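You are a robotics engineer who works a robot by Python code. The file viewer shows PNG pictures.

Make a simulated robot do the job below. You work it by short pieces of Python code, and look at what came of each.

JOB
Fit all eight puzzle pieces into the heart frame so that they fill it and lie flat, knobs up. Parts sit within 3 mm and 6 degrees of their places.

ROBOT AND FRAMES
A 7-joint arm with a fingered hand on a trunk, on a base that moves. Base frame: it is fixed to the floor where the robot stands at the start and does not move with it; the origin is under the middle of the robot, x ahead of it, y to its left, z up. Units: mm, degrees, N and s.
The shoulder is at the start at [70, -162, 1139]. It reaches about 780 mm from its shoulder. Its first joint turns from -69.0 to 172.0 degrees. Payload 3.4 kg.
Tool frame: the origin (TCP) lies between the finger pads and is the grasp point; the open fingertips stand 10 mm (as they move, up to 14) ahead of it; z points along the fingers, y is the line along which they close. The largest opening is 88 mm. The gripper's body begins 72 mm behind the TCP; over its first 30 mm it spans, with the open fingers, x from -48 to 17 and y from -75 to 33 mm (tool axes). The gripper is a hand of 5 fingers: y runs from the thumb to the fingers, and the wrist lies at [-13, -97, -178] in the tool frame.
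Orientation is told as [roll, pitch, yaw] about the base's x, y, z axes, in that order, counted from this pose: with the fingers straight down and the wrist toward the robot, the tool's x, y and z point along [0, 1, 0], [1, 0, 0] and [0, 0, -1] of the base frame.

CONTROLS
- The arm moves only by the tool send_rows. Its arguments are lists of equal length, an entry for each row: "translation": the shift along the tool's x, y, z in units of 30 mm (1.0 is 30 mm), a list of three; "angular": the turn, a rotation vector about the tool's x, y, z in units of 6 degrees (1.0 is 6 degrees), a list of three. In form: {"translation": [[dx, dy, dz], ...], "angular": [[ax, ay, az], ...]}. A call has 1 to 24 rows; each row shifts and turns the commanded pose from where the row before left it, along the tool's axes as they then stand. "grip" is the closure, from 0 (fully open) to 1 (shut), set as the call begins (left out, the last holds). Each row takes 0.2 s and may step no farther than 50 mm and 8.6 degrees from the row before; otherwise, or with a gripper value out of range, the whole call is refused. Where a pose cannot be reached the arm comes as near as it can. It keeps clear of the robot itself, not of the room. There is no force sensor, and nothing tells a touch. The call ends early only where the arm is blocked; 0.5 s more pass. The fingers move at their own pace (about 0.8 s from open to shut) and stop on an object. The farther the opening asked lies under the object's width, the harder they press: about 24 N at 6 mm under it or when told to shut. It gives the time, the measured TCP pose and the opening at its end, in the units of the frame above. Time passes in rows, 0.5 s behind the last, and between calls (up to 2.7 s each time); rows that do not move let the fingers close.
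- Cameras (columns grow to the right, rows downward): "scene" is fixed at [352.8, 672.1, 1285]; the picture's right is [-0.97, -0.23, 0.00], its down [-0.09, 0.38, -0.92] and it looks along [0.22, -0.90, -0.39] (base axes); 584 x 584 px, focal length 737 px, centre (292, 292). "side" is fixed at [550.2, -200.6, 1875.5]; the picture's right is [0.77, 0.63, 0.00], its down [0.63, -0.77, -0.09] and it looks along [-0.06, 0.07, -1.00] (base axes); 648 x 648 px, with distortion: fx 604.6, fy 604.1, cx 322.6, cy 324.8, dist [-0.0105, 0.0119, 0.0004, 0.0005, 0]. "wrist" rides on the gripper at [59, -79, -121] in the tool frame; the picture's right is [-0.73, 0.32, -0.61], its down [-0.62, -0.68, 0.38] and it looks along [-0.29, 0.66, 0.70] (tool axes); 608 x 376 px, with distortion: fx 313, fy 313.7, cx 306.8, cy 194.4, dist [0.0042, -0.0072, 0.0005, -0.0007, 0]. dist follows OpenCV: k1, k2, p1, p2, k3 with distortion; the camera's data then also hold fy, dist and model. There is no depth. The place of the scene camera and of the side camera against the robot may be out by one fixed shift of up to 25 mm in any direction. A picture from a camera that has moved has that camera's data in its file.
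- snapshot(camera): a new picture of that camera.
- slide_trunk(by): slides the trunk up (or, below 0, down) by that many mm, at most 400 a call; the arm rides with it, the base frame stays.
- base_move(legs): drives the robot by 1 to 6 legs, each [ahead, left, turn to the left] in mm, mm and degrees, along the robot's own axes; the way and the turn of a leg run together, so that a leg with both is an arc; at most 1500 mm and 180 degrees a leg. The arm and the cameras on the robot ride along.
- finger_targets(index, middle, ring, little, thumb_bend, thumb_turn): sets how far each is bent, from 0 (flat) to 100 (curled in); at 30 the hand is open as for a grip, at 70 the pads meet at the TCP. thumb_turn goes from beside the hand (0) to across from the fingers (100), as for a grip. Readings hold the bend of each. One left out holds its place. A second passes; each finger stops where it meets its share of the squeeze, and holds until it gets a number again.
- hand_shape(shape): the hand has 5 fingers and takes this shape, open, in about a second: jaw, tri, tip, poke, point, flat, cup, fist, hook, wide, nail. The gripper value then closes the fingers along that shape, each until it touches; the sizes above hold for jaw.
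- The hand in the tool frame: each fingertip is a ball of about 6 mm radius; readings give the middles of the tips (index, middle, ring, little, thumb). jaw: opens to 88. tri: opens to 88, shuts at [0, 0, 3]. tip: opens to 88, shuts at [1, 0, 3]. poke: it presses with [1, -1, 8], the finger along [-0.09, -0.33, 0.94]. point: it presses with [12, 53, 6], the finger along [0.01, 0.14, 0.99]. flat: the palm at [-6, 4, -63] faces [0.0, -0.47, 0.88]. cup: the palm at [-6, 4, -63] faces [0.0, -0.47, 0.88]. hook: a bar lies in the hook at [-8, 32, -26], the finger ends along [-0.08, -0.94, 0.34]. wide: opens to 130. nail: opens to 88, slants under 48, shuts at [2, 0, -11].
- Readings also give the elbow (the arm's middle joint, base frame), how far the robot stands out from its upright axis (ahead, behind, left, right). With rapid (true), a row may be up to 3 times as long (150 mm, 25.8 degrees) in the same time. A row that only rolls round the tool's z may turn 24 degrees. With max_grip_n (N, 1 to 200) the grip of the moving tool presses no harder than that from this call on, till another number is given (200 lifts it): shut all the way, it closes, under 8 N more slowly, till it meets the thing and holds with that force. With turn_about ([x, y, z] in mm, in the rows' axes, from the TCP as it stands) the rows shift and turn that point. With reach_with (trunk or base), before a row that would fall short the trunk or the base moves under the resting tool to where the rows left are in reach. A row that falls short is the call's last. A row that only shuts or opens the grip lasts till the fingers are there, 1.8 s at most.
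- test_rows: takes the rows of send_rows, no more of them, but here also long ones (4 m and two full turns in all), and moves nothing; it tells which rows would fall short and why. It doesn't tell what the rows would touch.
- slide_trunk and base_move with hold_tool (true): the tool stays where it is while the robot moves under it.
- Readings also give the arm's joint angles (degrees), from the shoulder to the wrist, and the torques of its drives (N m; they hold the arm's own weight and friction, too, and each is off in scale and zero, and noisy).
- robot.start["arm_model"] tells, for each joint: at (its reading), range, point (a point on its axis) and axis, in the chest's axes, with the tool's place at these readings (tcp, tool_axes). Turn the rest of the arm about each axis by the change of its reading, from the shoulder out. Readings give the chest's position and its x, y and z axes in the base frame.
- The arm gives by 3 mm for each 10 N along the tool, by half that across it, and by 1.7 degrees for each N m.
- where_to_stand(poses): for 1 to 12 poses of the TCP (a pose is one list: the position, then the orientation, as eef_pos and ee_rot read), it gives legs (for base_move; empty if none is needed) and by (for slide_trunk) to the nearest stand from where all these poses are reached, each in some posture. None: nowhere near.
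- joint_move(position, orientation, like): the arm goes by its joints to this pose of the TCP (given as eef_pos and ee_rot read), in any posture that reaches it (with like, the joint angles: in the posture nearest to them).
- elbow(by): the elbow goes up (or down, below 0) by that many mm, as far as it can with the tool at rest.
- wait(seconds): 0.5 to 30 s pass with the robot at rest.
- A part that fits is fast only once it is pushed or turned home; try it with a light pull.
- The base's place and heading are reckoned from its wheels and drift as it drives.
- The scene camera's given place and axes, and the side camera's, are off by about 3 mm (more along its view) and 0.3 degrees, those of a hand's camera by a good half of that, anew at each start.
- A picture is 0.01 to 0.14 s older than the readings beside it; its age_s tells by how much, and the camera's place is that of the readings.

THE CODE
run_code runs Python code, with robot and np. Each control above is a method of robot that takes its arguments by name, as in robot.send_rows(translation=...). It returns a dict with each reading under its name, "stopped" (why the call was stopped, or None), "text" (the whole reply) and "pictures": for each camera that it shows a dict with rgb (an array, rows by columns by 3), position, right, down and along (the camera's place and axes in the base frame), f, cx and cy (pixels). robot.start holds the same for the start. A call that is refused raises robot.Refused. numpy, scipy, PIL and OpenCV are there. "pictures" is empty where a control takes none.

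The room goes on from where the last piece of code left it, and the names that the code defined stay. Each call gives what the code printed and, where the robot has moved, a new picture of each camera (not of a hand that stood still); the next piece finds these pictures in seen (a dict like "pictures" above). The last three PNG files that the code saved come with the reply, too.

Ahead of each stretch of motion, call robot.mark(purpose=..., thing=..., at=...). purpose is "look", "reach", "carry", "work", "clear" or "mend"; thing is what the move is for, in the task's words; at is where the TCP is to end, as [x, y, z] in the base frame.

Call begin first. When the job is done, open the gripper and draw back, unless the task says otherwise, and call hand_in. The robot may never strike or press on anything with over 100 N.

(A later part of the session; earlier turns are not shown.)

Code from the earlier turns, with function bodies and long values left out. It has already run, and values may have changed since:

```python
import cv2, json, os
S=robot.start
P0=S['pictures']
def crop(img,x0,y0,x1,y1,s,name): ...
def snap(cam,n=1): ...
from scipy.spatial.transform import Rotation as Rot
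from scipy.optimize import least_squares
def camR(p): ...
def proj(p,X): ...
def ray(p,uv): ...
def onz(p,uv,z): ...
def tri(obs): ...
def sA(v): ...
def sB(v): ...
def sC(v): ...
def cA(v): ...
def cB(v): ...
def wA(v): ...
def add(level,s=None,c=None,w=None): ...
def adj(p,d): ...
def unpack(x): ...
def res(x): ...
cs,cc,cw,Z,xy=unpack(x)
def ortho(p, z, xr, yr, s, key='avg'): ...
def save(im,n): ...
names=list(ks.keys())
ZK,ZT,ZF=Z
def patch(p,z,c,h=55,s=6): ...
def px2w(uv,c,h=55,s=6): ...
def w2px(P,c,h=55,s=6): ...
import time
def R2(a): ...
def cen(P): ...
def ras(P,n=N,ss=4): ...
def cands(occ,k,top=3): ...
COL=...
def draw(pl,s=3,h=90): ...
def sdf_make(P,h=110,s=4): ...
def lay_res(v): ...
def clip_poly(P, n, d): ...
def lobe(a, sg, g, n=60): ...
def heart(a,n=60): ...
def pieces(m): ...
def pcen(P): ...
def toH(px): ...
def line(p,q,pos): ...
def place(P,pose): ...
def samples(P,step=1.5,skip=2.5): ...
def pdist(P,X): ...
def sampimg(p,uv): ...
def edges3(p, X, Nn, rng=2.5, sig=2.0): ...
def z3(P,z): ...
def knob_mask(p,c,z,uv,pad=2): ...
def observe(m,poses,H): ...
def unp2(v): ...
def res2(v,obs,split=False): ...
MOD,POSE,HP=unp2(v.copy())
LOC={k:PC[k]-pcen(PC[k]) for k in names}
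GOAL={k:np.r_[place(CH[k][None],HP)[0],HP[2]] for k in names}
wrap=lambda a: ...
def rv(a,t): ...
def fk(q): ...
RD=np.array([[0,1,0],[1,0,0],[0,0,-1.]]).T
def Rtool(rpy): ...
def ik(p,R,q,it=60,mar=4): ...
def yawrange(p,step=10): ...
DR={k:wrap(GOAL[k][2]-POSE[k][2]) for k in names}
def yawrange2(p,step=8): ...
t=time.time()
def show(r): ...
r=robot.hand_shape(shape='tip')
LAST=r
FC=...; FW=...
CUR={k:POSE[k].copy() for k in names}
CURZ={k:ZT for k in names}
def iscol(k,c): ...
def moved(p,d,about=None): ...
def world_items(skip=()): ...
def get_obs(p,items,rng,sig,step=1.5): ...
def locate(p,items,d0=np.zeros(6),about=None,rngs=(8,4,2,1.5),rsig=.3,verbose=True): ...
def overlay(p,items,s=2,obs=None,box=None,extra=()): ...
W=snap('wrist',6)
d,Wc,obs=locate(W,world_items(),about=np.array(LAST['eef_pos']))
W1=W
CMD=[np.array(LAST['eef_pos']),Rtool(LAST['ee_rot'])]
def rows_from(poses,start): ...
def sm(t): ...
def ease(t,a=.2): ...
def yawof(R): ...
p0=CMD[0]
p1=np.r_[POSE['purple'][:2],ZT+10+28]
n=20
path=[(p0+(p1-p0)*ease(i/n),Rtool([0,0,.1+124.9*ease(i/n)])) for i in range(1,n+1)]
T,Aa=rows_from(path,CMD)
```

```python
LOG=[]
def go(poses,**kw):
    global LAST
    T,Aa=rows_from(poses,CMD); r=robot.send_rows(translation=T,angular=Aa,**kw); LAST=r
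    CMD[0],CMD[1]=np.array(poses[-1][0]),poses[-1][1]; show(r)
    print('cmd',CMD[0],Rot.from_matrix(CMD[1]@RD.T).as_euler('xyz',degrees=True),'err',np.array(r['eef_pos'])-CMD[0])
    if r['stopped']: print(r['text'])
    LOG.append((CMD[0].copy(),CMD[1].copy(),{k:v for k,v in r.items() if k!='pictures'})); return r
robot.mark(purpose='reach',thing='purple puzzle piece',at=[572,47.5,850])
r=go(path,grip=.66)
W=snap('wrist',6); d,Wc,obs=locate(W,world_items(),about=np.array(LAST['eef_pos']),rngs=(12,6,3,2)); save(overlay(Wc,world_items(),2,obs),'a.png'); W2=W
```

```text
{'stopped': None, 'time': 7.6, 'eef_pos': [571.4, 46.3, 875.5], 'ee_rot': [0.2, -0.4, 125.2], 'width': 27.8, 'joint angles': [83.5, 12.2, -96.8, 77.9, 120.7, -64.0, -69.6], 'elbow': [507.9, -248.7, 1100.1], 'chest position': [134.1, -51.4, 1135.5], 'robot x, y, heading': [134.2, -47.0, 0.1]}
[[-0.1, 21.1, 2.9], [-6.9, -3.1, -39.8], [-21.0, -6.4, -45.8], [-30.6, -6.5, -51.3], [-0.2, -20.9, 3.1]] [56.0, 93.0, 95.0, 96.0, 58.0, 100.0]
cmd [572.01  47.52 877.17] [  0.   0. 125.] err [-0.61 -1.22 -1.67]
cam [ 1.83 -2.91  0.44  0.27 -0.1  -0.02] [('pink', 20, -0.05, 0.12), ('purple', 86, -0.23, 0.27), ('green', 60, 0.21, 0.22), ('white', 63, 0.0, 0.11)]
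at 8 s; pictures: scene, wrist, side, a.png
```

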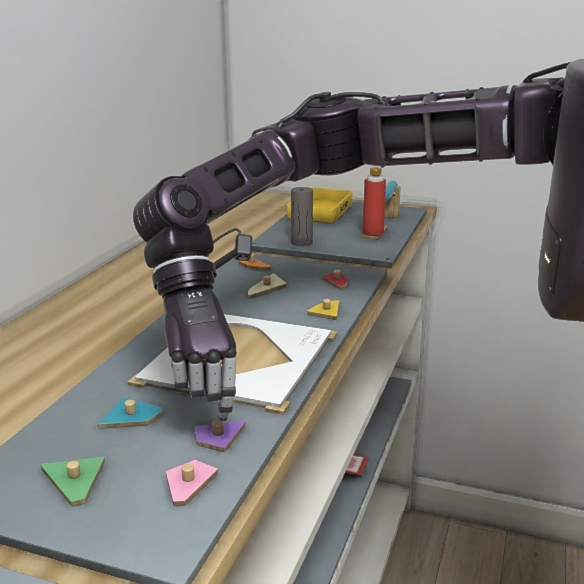

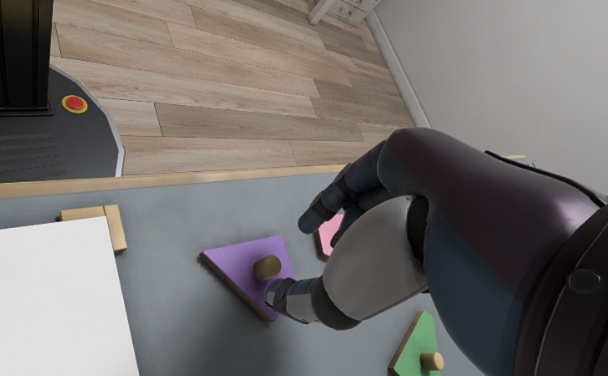

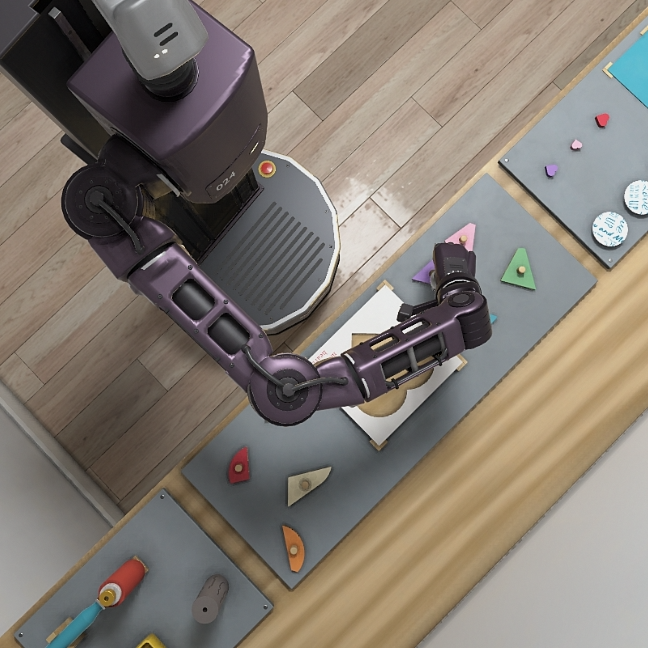

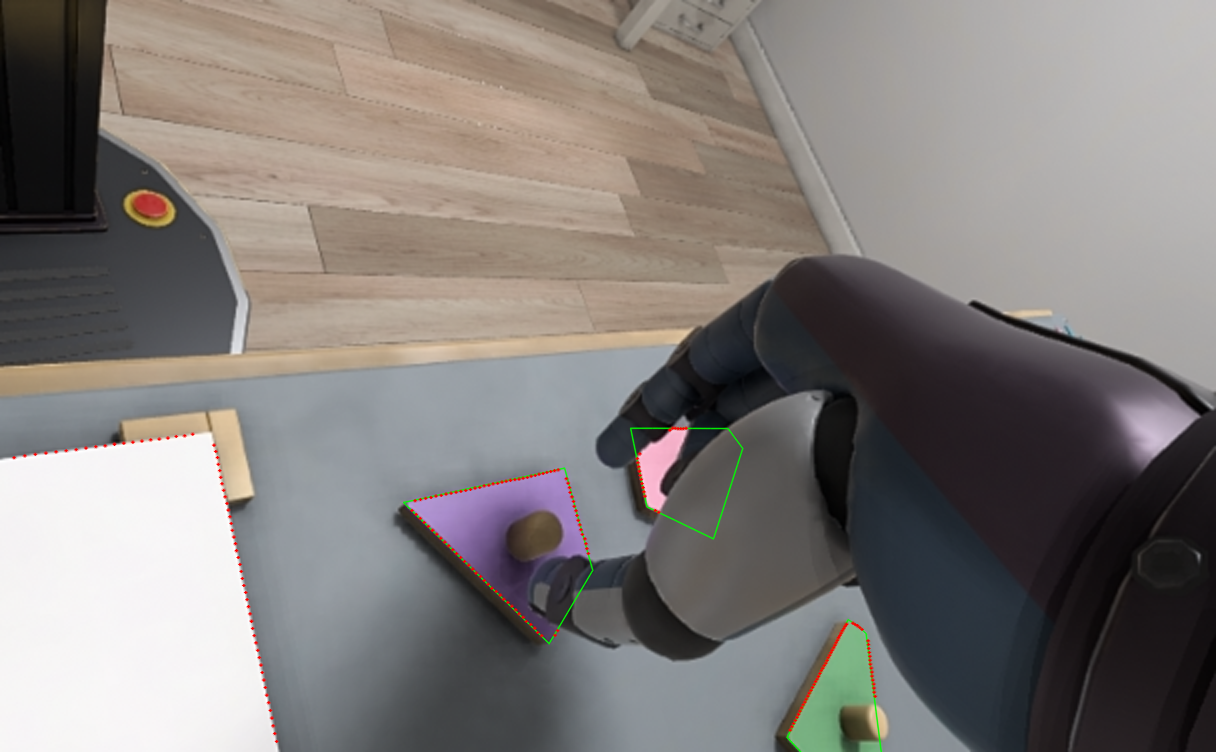

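```python
def toolcam(p,r):
    R=Rtool(r['ee_rot']); q=dict(p); q['position']=R.T@(p['position']-r['eef_pos'])
    for k in('right','down','along'): q[k]=R.T@p[k]
    return q
Wt=toolcam(W2,LAST); print(Wt['position'],camR(Wt)); 
def ball(p,c,rad=6):
    v=c-p['position']; v=v/np.linalg.norm(v); a=np.cross(v,[1,0,0]);a/=np.linalg.norm(a);b=np.cross(v,a); t=np.linspace(0,2*np.pi,30)[:,None]; return c+rad*(np.cos(t)*a+np.sin(t)*b)
g=lambda im:(255*(im/255.)**.55).astype(np.uint8)
Wt['rgb']=g(Wt['rgb'])
ft=np.array(LAST['fingertips'])
save(overlay(Wt,[],8,box=(230,190,350,330),extra=[ball(Wt,ft[0]),ball(Wt,ft[4])]),'a.png')
W1t=toolcam(W1,{'ee_rot':[.1,0,.1],'eef_pos':[551.2,50.3,1090.2]}); print(W1t['position']); W1t['rgb']=g(W1t['rgb'])
save(overlay(W1t,[],5,box=(210,150,370,376),extra=[ball(W1t,np.array([-.2,48.2,1.4])),ball(W1t,np.array([.6,-50.1,1.3]))]),'b.png')
sc_=snap('scene',3); c2=dict(cc); c2['rgb']=g(sc_['rgb']); Rm=Rtool(LAST['ee_rot'])
save(overlay(c2,[],9,box=(170,350,260,460),extra=[ball(c2,LAST['eef_pos']+Rm@ft[i]) for i in(0,4)]),'c.png')
```

```text
[  59.31  -76.56 -121.23] [[-0.73  0.32 -0.61]
 [-0.62 -0.68  0.38]
 [-0.29  0.66  0.7 ]]
[  60.35  -79.   -119.79]
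at 8 s; pictures: a.png, b.png, c.png
```

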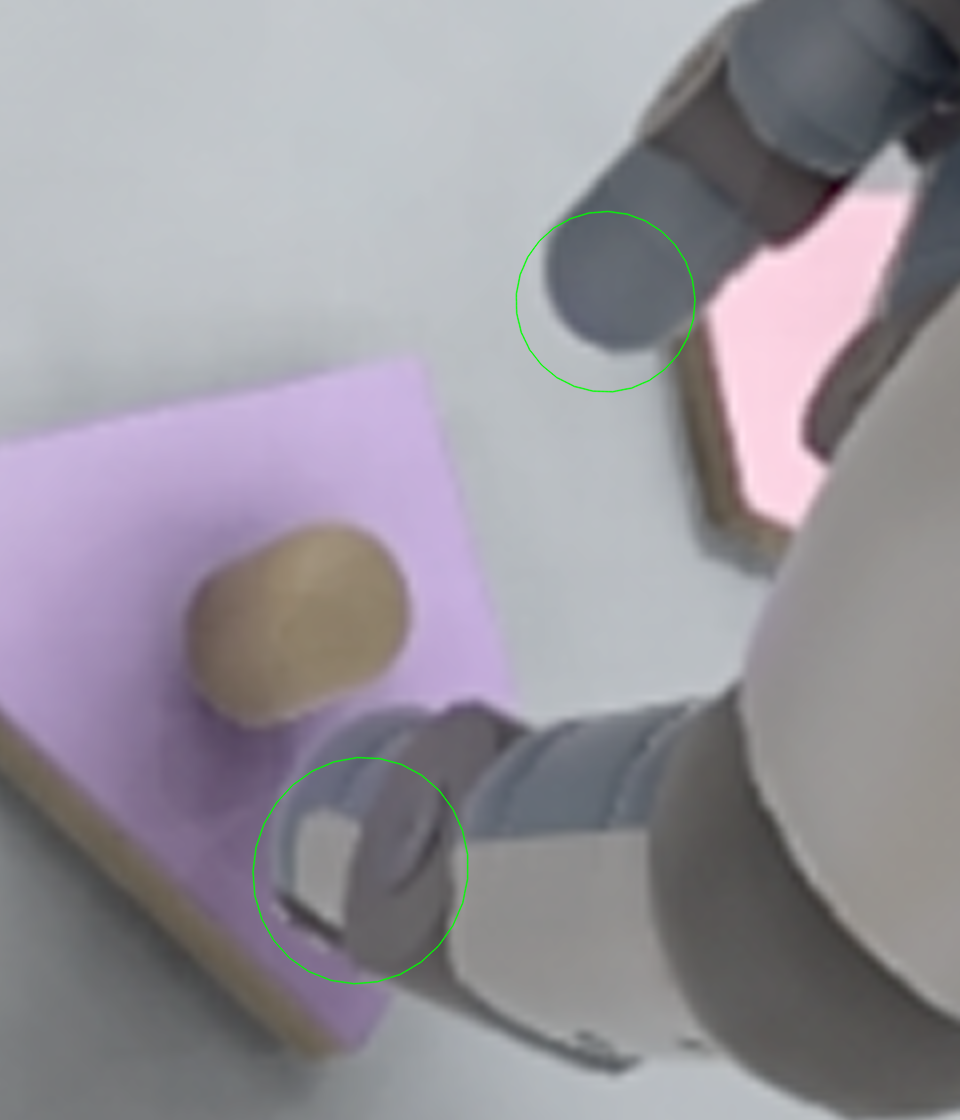

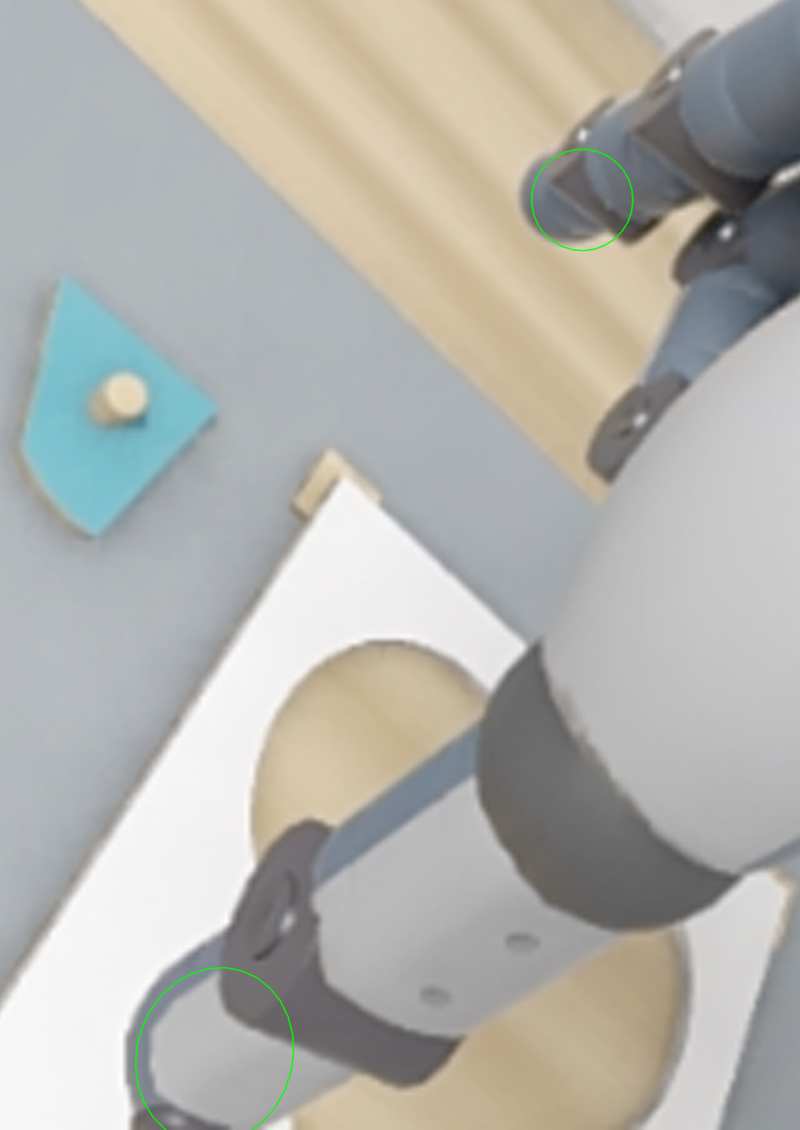

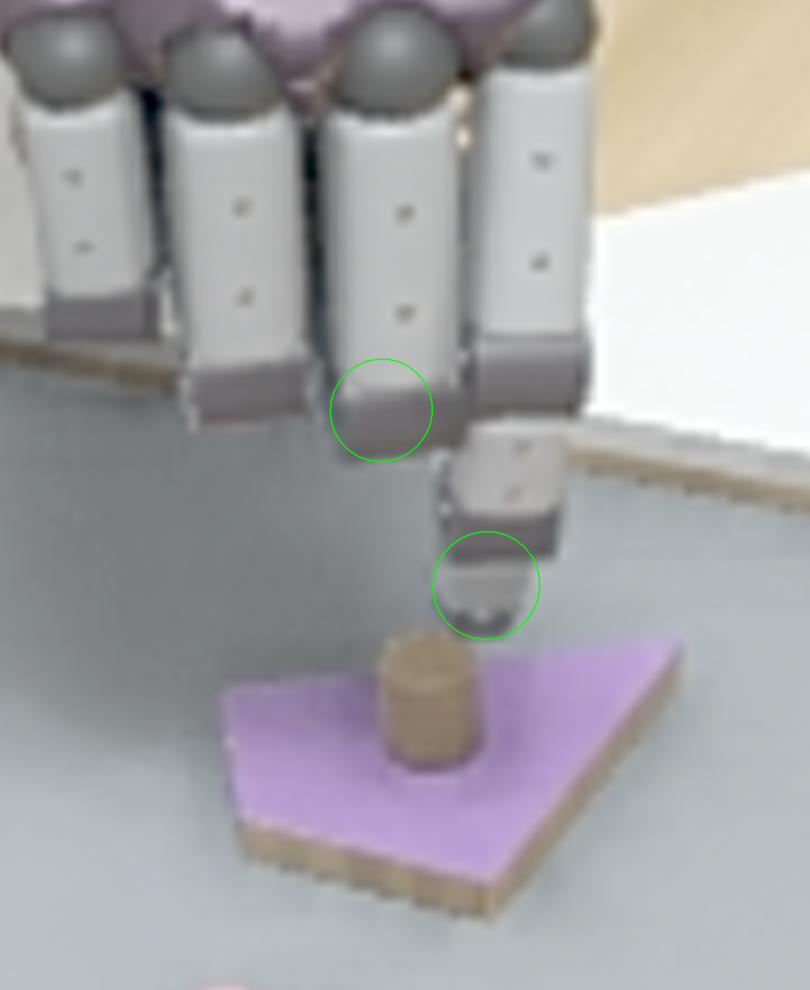

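```python
print(LAST['pictures'].keys())
if 'wrist' in LAST['pictures']:
    print(LAST['pictures']['wrist']['position'],toolcam(LAST['pictures']['wrist'],LAST)['position'])
print(W2['position'],seen['wrist']['position'])
t0=toolcam(P0['wrist'],S); print(t0['position']); np.set_printoptions(precision=4); print(camR(t0),camR(Wt),camR(W1t)); np.set_printoptions(precision=2)
q=np.array(LAST['joint angles']); P,Rq,_,_=fk(q); print(np.array(LAST['chest axes']).T@P+LAST['chest position'],LAST['eef_pos'])
CT0=dict(Wt); CT0['position']=np.array([59.3,-79,-121.]); Rm_=Rot.from_matrix([camR(t0),camR(Wt),camR(W1t)]).mean().as_matrix(); CT0['right'],CT0['down'],CT0['along']=Rm_
save(overlay(CT0,[],8,box=(230,190,350,330),extra=[ball(CT0,ft[0],5.4),ball(CT0,ft[4],5.4)]),'a.png')
def tcp_from(Wc,ct=None):
    ct=ct or CT0; R=camR(Wc).T@camR(ct); return Wc['position']-R@ct['position'],R
p,R=tcp_from(Wc); print(p,Rot.from_matrix(R@RD.T).as_euler('xyz',degrees=True))
```

```text
dict_keys([])
[567.9 -50.9 996.4] [567.9 -50.9 996.4]
[  59.61  -79.8  -121.2 ]
[[-0.7263  0.325  -0.6057]
 [-0.6241 -0.6811  0.3828]
 [-0.2881  0.6561  0.6975]] [[-0.7269  0.3224 -0.6064]
 [-0.6222 -0.6829  0.3828]
 [-0.2906  0.6555  0.697 ]] [[-0.7266  0.3232 -0.6063]
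 [-0.623  -0.682   0.383 ]
 [-0.2897  0.656   0.6969]]
[570.5   47.64 875.54] [571.4, 46.3, 875.5]
[571.98  45.4  876.22] [ -0.05  -0.57 125.1 ]
at 8 s; pictures: a.png
```

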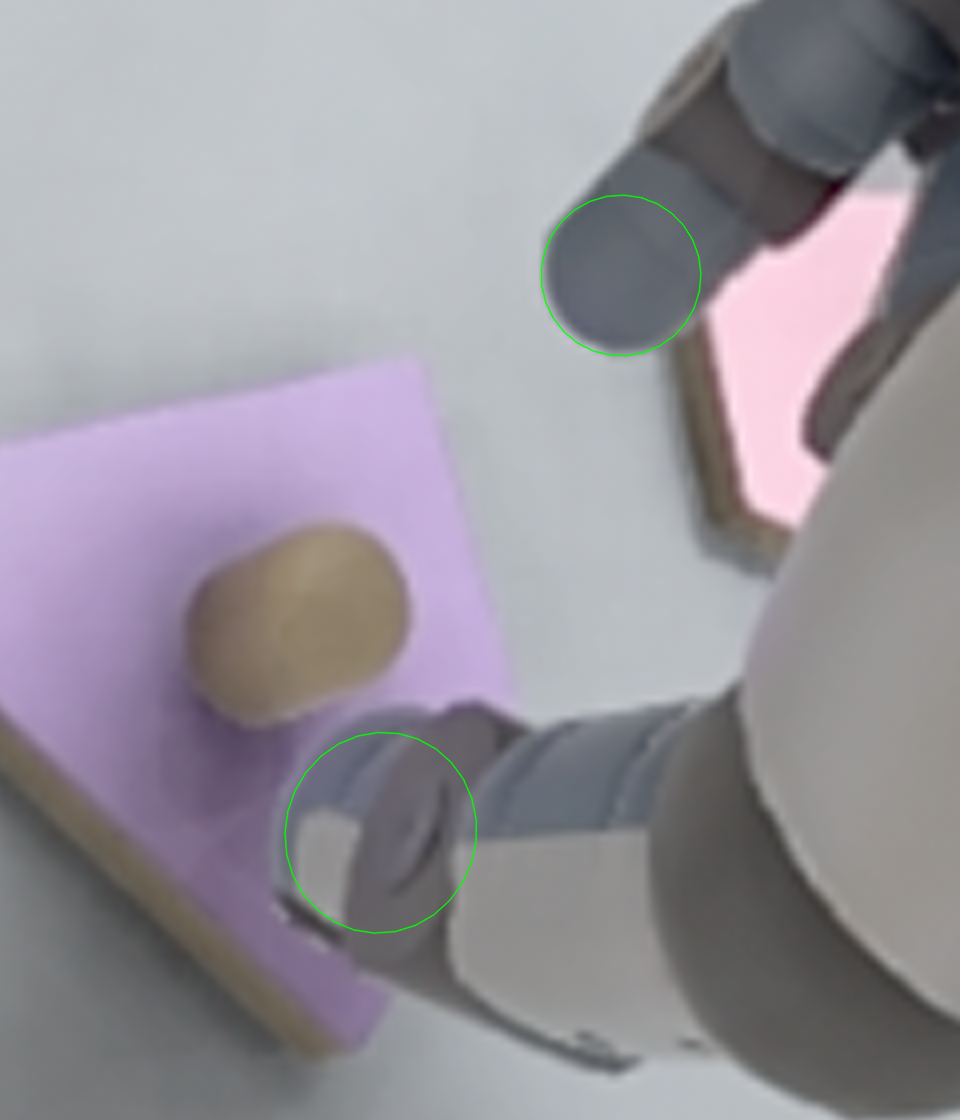

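```python
def rpy(R): return Rot.from_matrix(R@RD.T).as_euler('xyz',degrees=True)
def slerp(Ra,Rb,t): return Rot.from_rotvec(Rot.from_matrix(Rb@Ra.T).as_rotvec()*t).as_matrix()@Ra
def descend(ptrue,Rtrue,pdes,Rdes,n=5,frac=.55):
    dp=pdes-ptrue; R1=Rdes@Rtrue.T@CMD[1]; out=[]
    for i in range(1,n+1):
        t=i/n; h=sm(t/frac); out.append((CMD[0]+np.r_[dp[:2]*h,dp[2]*ease(t,.3)],slerp(CMD[1],R1,h)))
    return out
def hold(n): return [(CMD[0].copy(),CMD[1].copy())]*n
GZ=10.6
go(descend(p,R,np.r_[POSE['purple'][:2],ZT+GZ],Rtool([0,0,125])))
W=snap('wrist',5); d,Wc,obs=locate(W,world_items(),about=np.array(LAST['eef_pos']),rngs=(10,5,3,2)); p,R=tcp_from(Wc); print(p,rpy(R))
save(overlay(Wc,world_items(),5,obs,box=(190,170,390,350)),'a.png')
```

```text
{'stopped': None, 'time': 8.9, 'eef_pos': [571.7, 49.3, 850.7], 'ee_rot': [0.0, 0.2, 125.1], 'width': 27.8, 'joint angles': [80.7, 10.9, -97.5, 75.7, 118.5, -62.7, -71.0], 'elbow': [507.1, -243.5, 1082.7], 'chest position': [134.2, -51.4, 1135.5], 'robot x, y, heading': [134.2, -47.0, 0.1]}
[[-0.1, 21.1, 2.9], [-6.9, -3.1, -39.8], [-21.0, -6.4, -45.8], [-30.6, -6.5, -51.3], [-0.2, -20.9, 3.1]] [56.0, 93.0, 95.0, 96.0, 58.0, 100.0]
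cmd [572.04  49.64 850.72] [  0.05   0.57 124.9 ] err [-0.34 -0.34 -0.02]
cam [ 0.81 -1.1   0.4   0.58 -0.59 -0.17] [('pink', 5, 0.35, 0.35), ('purple', 62, -0.08, 0.14), ('green', 26, 0.01, 0.13), ('white', 59, -0.05, 0.08)]
[572.53  49.2  849.93] [ -0.77   0.04 124.99]
at 9 s; pictures: scene, wrist, side, a.png
```

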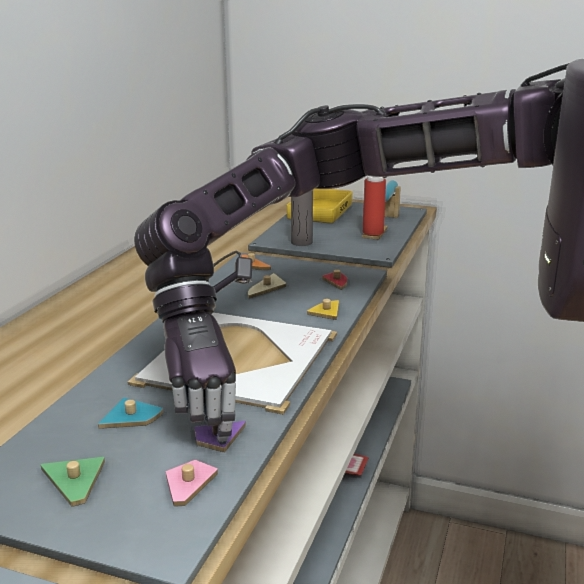

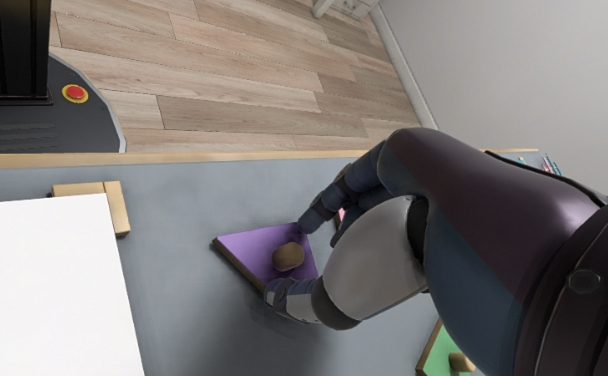

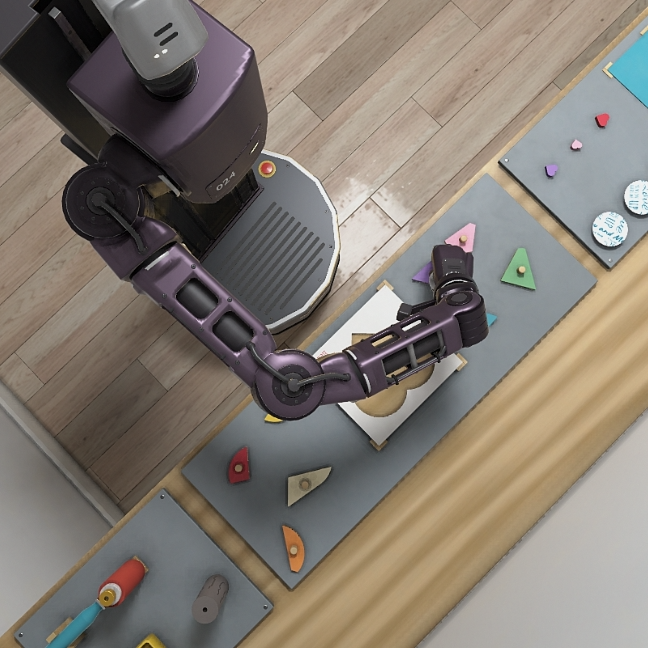

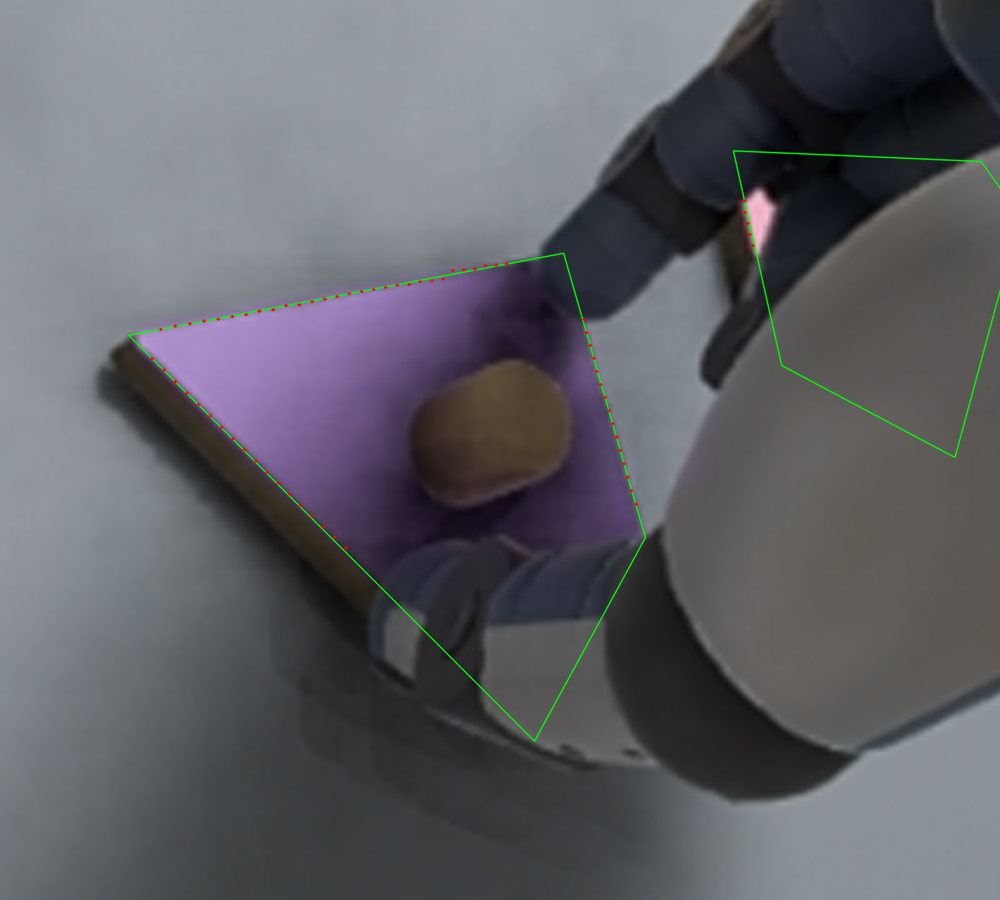

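```python
tg=(CMD[0]+[-.4,-1.2,0],CMD[1].copy())
go([tg]*4,grip=1.0,max_grip_n=12)
W=snap('wrist',5); d,Wc,obs=locate(W,world_items(['purple']),about=np.array(LAST['eef_pos']),rngs=(10,5,3,2)); p,R=tcp_from(Wc); print(p,rpy(R))
save(overlay(Wc,world_items(),5,obs,box=(190,170,390,350)),'a.png'); W3=W
```

```text
{'stopped': None, 'time': 10.2, 'eef_pos': [572.1, 49.3, 850.1], 'ee_rot': [0.0, 0.2, 125.1], 'width': 8.4, 'joint angles': [80.7, 11.2, -97.6, 76.2, 118.4, -62.6, -70.9], 'elbow': [510.7, -242.8, 1081.7], 'chest position': [134.2, -51.4, 1135.4], 'robot x, y, heading': [134.2, -47.0, 0.1]}
[[1.0, 10.4, 3.3], [-6.8, -2.9, -41.2], [-21.4, -6.0, -47.5], [-31.2, -6.6, -52.6], [-0.6, -8.8, 2.1]] [66.0, 94.0, 96.0, 97.0, 68.0, 100.0]
cmd [571.64  48.44 850.72] [  0.05   0.57 124.9 ] err [ 0.46  0.86 -0.62]
cam [ 2.41 -2.31  1.55 -0.    0.   -0.06] [('green', 24, -0.0, 0.06), ('white', 60, 0.03, 0.09)]
[572.28  47.64 850.71] [ -0.08   0.17 125.14]
at 10 s; pictures: scene, wrist, side, a.png
```

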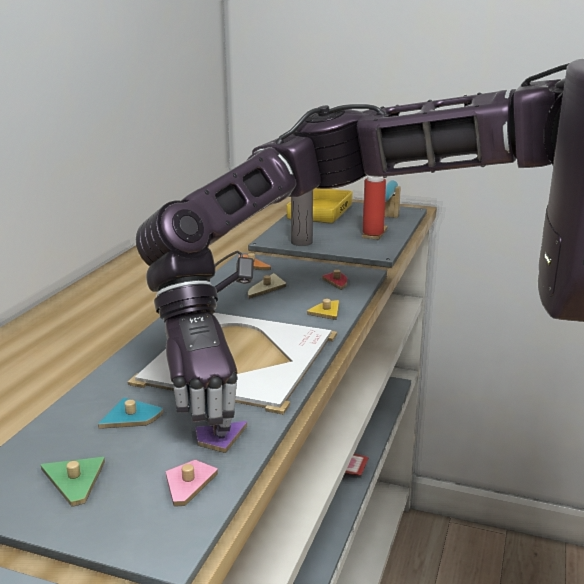

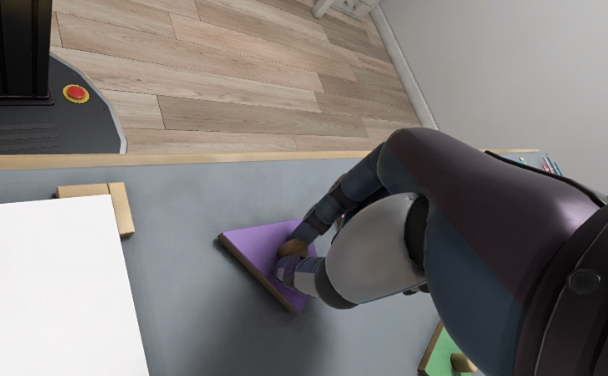

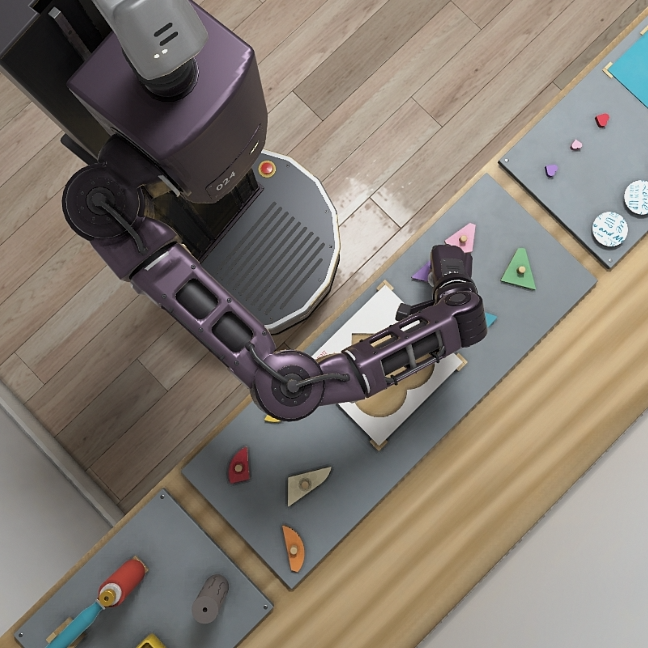

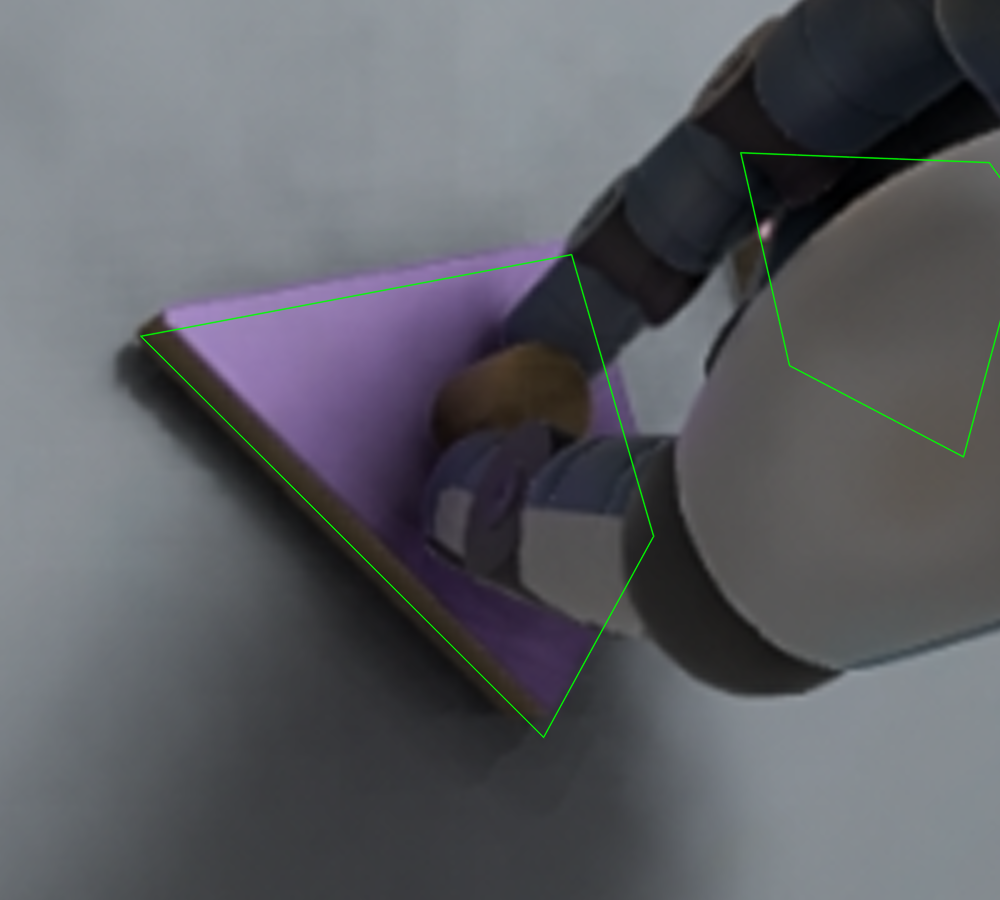

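```python
def vprofile(p,X,zs):
    return np.array([sampimg(p,proj(p,z3(X,z))).mean(0) for z in zs])
zs=np.arange(828,845,.25)
def vis(p,X,Nn,z,th=.6):
    v=p['position'][:2]-X; v/=np.linalg.norm(v,axis=1)[:,None]; return (v*Nn).sum(1)>th
def peaks(pr):
    G=np.linalg.norm(np.gradient(pr,axis=0),axis=1); return [(zs[i],round(G[i],1)) for i in range(1,len(G)-1) if G[i]>G[i-1] and G[i]>=G[i+1] and G[i]>1]
for k in('pink','green','teal'):
    X,Nn=samples(place(LOC[k],POSE[k])); ok=vis(cc,X,Nn,ZT); print(k,peaks(vprofile(cc,X[ok],zs)))
X,Nn=samples(place(heart(MOD[0]),HP)); ok=vis(cc,X,-Nn,ZF,.8); print('pocket',peaks(vprofile(cc,X[ok],zs)))
X,Nn=samples(FC,2,25); ok=vis(cc,X,Nn,ZF,.8); print('frame',peaks(vprofile(cc,X[ok],zs)))
# 6-dof fit of a piece: pose = (position of the top face's centroid, rotation matrix)
def P6(pose,z): return np.r_[pose[:2],z],Rot.from_euler('z',pose[2],degrees=True).as_matrix()
def onplane(p,uv,t,R):
    d=ray(p,uv); n=R[:,2]; s=((t-p['position'])@n)/(d@n); return ((p['position']+d*s[:,None]-t)@R)[:,:2]
def fitpiece(k,cams,t,R,rngs=(7,4,2,1.5),tsig=3.,wts=None,zsig=3.,verbose=True):
    t0,R0=t.copy(),R.copy(); d=np.zeros(6); X,Nn=samples(LOC[k],1.,2.); wts=wts or [1]*len(cams)
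    ap=lambda d:(t0+d[:3],Rot.from_rotvec(np.radians(d[3:])).as_matrix()@R0)
    for rng in rngs:
        t,R=ap(d); obs=[]
        for p in cams:
            rr=rng if p['f']<400 else max(1.5,rng/2.5)
            uv,sc,g,ci_,co_=edges3(p,z3(X,0)@R.T+t,z3(Nn,0)@R.T,rr,rr*.8); ok=(g>4)&iscol2(k,ci_)&~(iscol2(k,co_)&(co_.sum(1)>.75*ci_.sum(1)))&knob_mask(p,t[:2],t[2],uv)&~handmask(p,uv); obs.append((uv[ok],sc[ok]))
        f=lambda d:[pdist(LOC[k],onplane(p,uv,*ap(d)))*sc*w if len(uv) else np.zeros(0) for p,(uv,sc),w in zip(cams,obs,wts)]
        s_=least_squares(lambda d:np.r_[np.concatenate(f(d))/.5,d[3:5]/tsig,d[5]/10,d[:2]/5,d[2]/zsig],d,loss='soft_l1' if rng>3 else 'cauchy'); d=s_.x
    sd=np.sqrt(np.diag(np.linalg.inv(s_.jac.T@s_.jac))); t,R=ap(d)
    if verbose: print(k,'t',t,'rpy',Rot.from_matrix(R).as_euler('xyz',degrees=True),'tilt',Rot.from_matrix(R@Rot.from_euler('z',-pyaw(R),degrees=True).as_matrix()).as_rotvec(degrees=True)[:2],'sd',sd,[(len(r),round(float(np.median(np.abs(r))),2)) for r in f(d) if len(r)])
    return t,R,obs
def pyaw(R): return np.degrees(np.arctan2(R[1,0]-R[0,1],R[0,0]+R[1,1]))
def iscol2(k,c):
    ch=c/np.maximum(c.sum(1,keepdims=True),1); ref=np.array(COL[k],float); ref/=ref.sum(); d=ref-1/3; t=((ch-1/3)@d)/(d@d); e=np.linalg.norm(ch-1/3-t[:,None]*d,axis=1)
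    return (t>.5)&(t<2.4)&(e<.016+.25*np.linalg.norm(d)*np.maximum(t,1))&(c.max(1)>35)
HPOLY=np.array([(288,237),(300,222),(312,207),(330,187),(352,163),(385,138),(400,125),(608,100),(608,376),(450,376),(425,296),(352,312),(335,311),(318,300),(297,295),(280,286),(273,278),(273,264),(280,255),(297,252),(310,254),(307,246),(298,238)],np.float32)
def handmask(p,uv):
    if p['f']>400: return np.zeros(len(uv),bool)
    return np.array([cv2.pointPolygonTest(HPOLY,(float(a),float(b)),True)>-1 for a,b in uv])
def fixedcam(base,name,n=4):
    s=snap(name,n); q={k:v for k,v in base.items() if k!='spl'}; q['rgb']=s['rgb']; q['avg']=s['avg']; return q
def wire(k,t,R):
    c=6*np.c_[np.cos(np.arange(0,6.28,.2)),np.sin(np.arange(0,6.28,.2))]
    return [z3(LOC[k],0)@R.T+t,z3(c,12)@R.T+t,z3(c,0)@R.T+t,z3(LOC[k],-5)@R.T+t]
def gam(p,e=.6): q=dict(p); q['rgb']=(255*(p['rgb']/255.)**e).astype(np.uint8); return q
def around(p,X,h): u=proj(p,X).astype(int); return (max(0,u[0]-h),max(0,u[1]-h),u[0]+h,u[1]+h)
C=fixedcam(cc,'scene')
t,R_,ob=fitpiece('purple',[Wc],*P6(POSE['purple'],ZT))
t,R_,ob=fitpiece('purple',[Wc,C],*P6(POSE['purple'],ZT))
save(overlay(gam(Wc),[],7,[(0,0,0,ob[0][0])],around(Wc,t,70),wire('purple',t,R_)),'a.png')
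save(overlay(gam(C),[],12,[(0,0,0,ob[1][0])],around(C,t,36),wire('purple',t,R_)),'b.png')
```

```text
pink [(np.float64(829.75), np.float64(1.9)), (np.float64(833.25), np.float64(11.0)), (np.float64(835.0), np.float64(3.1)), (np.float64(836.75), np.float64(1.5)), (np.float64(839.0), np.float64(28.5)), (np.float64(841.5), np.float64(2.0))]
green [(np.float64(830.5), np.float64(1.6)), (np.float64(833.0), np.float64(13.2)), (np.float64(834.5), np.float64(4.9)), (np.float64(837.25), np.float64(2.9)), (np.float64(839.0), np.float64(18.7)), (np.float64(840.5), np.float64(4.6))]
teal [(np.float64(830.0), np.float64(1.7)), (np.float64(832.75), np.float64(10.9)), (np.float64(834.5), np.float64(3.9)), (np.float64(838.5), np.float64(14.4))]
pocket [(np.float64(835.0), np.float64(2.7)), (np.float64(841.75), np.float64(23.0)), (np.float64(844.0), np.float64(3.6))]
frame [(np.float64(829.75), np.float64(1.6)), (np.float64(833.0), np.float64(9.4)), (np.float64(836.75), np.float64(14.6)), (np.float64(839.25), np.float64(2.8)), (np.float64(842.0), np.float64(27.0)), (np.float64(844.0), np.float64(3.6))]
purple t [570.81  49.29 840.04] rpy [  0.42  -1.33 160.12] tilt [0.05 1.4 ] sd [0.09 0.65 0.48 2.51 0.58 0.56] [(106, 0.13)]
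purple t [570.62  49.38 839.33] rpy [  1.22   0.38 160.07] tilt [-1.28  0.06] sd [0.05 0.09 0.08 0.3  0.33 0.16] [(107, 0.17), (130, 0.24)]
at 10 s; pictures: a.png, b.png
```

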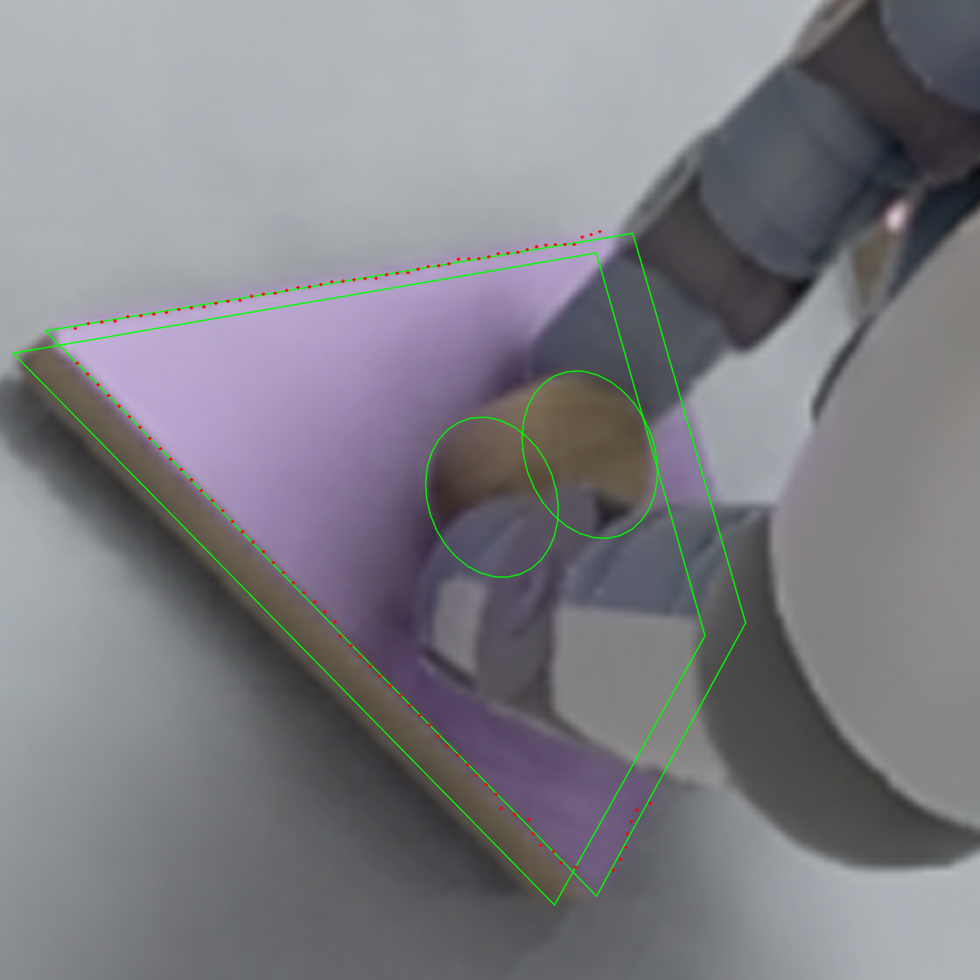

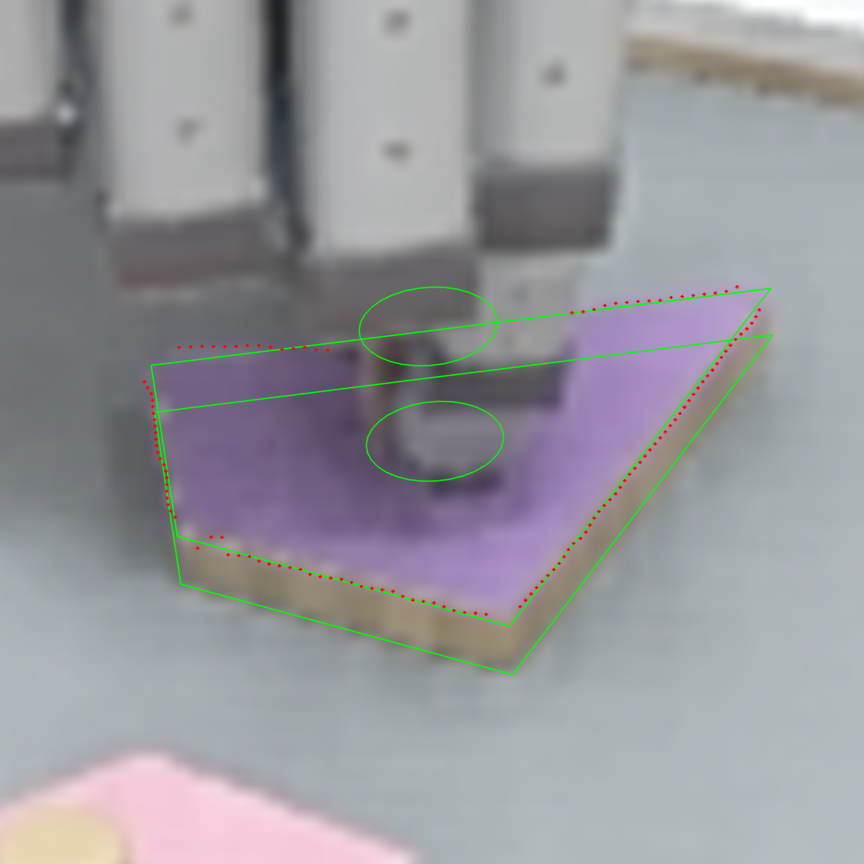

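```python
def arc(p1,R1,dyaw,ztop,n=24,up=3,down=4,lead=1,tail=2):
    # from CMD to (p1,R1): rise, travel with the turn, sink; dyaw is the signed turn about the vertical
    p0,R0=CMD; Rz=lambda a:Rot.from_euler('z',a,degrees=True).as_matrix(); Rr=Rz(-dyaw)@R1; out=[]
    for i in range(1,n+1):
        h=float(ease((i-lead)/(n-lead-tail),.2)); z=p0[2]+(ztop-p0[2])*sm(i/up)+(p1[2]-ztop)*sm((i-(n-down))/down)
        out.append((np.r_[p0[:2]+(p1[:2]-p0[:2])*h,z],Rz(dyaw*h)@slerp(R0,Rr,h)))
    return out
def run(path,**kw):
    T,Aa=rows_from(path,CMD); mx=np.linalg.norm(Aa,axis=1).max()*6; mt=np.linalg.norm(T,axis=1).max()*30
    tr=robot.test_rows(translation=T,angular=Aa)['text']; print(round(mx,1),round(mt,1),tr.split('\n')[0])
    if not tr.startswith('every row is in reach'): print(tr); raise Exception('reach')
    if mx>8.5 or mt>49: kw['rapid']=True
    return go(path,**kw)
def inhand(p,R,t,Rp): return R.T@(t-p),R.T@Rp
def tcp_for(k,ih,z,off=(0,0),dth=0):
    t,Rp=P6(GOAL[k]+np.r_[off,dth],z); R=Rp@ih[1].T; return t-R@ih[0],R
IH=inhand(p,R,t,R_); print(IH[0])
BOFF=np.array([.5,-1.,-.5])  # true minus commanded
pd,Rd=tcp_for('purple',IH,ZF+9); print(pd,rpy(Rd))
robot.mark(purpose='carry',thing='purple puzzle piece',at=[float(v) for v in pd-[0,0,9]])
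run(arc(pd-BOFF,Rd,wrap(yawof(Rd)-yawof(CMD[1])),885))
def measure(k,ih,use=('scene','side'),skip=(),n=6):
    global W,Wc,C,D
    W=snap('wrist',n); d,Wc,obs=locate(W,world_items([k,*skip]),about=np.array(LAST['eef_pos']),rngs=(10,5,3,2),rsig=.1); p,R=tcp_from(Wc); print('tcp',p,rpy(R),'true-cmd',p-CMD[0])
    C=fixedcam(cc,'scene'); D=fixedcam(cs,'side'); t0,R0=p+R@ih[0],R@ih[1]
    fitpiece(k,[Wc],t0,R0,tsig=1.5,zsig=.5)
    cams=[Wc]+[{'scene':C,'side':D}[u] for u in use]
    t,R_,ob=fitpiece(k,cams,t0,R0,wts=[1]+[.6]*len(use),tsig=2,zsig=1); print('goal',GOAL[k],'in hand',inhand(p,R,t,R_)[0])
    it=world_items([k])
    save(overlay(gam(Wc,.8),it,4,obs+[(0,0,0,ob[0][0])],(120,100,440,376),wire(k,t,R_)[:2]),'a.png')
    save(np.hstack([overlay(gam(c,.8),it,9,[(0,0,0,o[0]) for cam,o in zip(cams,ob) if cam is c],around(c,t,40),wire(k,t,R_)[:1]) for c in(C,D)]),'b.png')
    return p,R,t,R_
p,R,t,R_=measure('purple',IH)
```

```text
[ 0.38  2.41 11.37]
[ 557.57 -116.51  862.32] [ -0.87  -0.84 -41.15]
9.9 16.5 every row is in reach
{'stopped': None, 'time': 15.4, 'eef_pos': [556.4, -115.9, 862.3], 'ee_rot': [-1.3, -0.8, -41.0], 'width': 8.3, 'joint angles': [110.6, 7.9, -135.8, 121.9, 68.1, -78.0, 157.0], 'elbow': [498.2, -236.7, 1228.7], 'chest position': [133.9, -52.4, 1139.4], 'robot x, y, heading': [134.2, -47.0, 0.1]}
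[[0.7, 9.8, 3.2], [-7.5, -2.5, -49.7], [-21.2, -3.9, -54.7], [-30.9, -5.2, -59.2], [1.4, -9.2, 2.5]] [66.0, 100.0, 100.0, 100.0, 68.0, 100.0]
cmd [ 557.07 -115.51  862.82] [ -0.87  -0.84 -41.15] err [-0.67 -0.39 -0.52]
cam [0.96 0.85 1.79 0.01 0.27 0.06] [('orange', 24, -0.24, 0.24), ('white', 366, -0.03, 0.08), ('white', 219, 0.1, 0.1)]
tcp [ 557.16 -114.47  863.1 ] [ -1.45  -0.69 -40.91] true-cmd [0.09 1.04 0.28]
purple t [ 559.78 -114.68  853.05] rpy [-0.39  0.05 -8.66] tilt [-0.38  0.11] sd [0.11 0.42 0.36 1.39 0.57 0.43] [(106, 0.08)]
purple t [ 559.84 -114.62  852.89] rpy [ 0.18  0.45 -8.56] tilt [0.25 0.42] sd [0.07 0.16 0.2  0.64 0.46 0.24] [(106, 0.1), (119, 0.08), (8, 0.21)]
goal [ 559.64 -118.05   -6.23] in hand [ 1.9   2.   10.19]
at 15 s; pictures: scene, wrist, side, a.png, b.png
```

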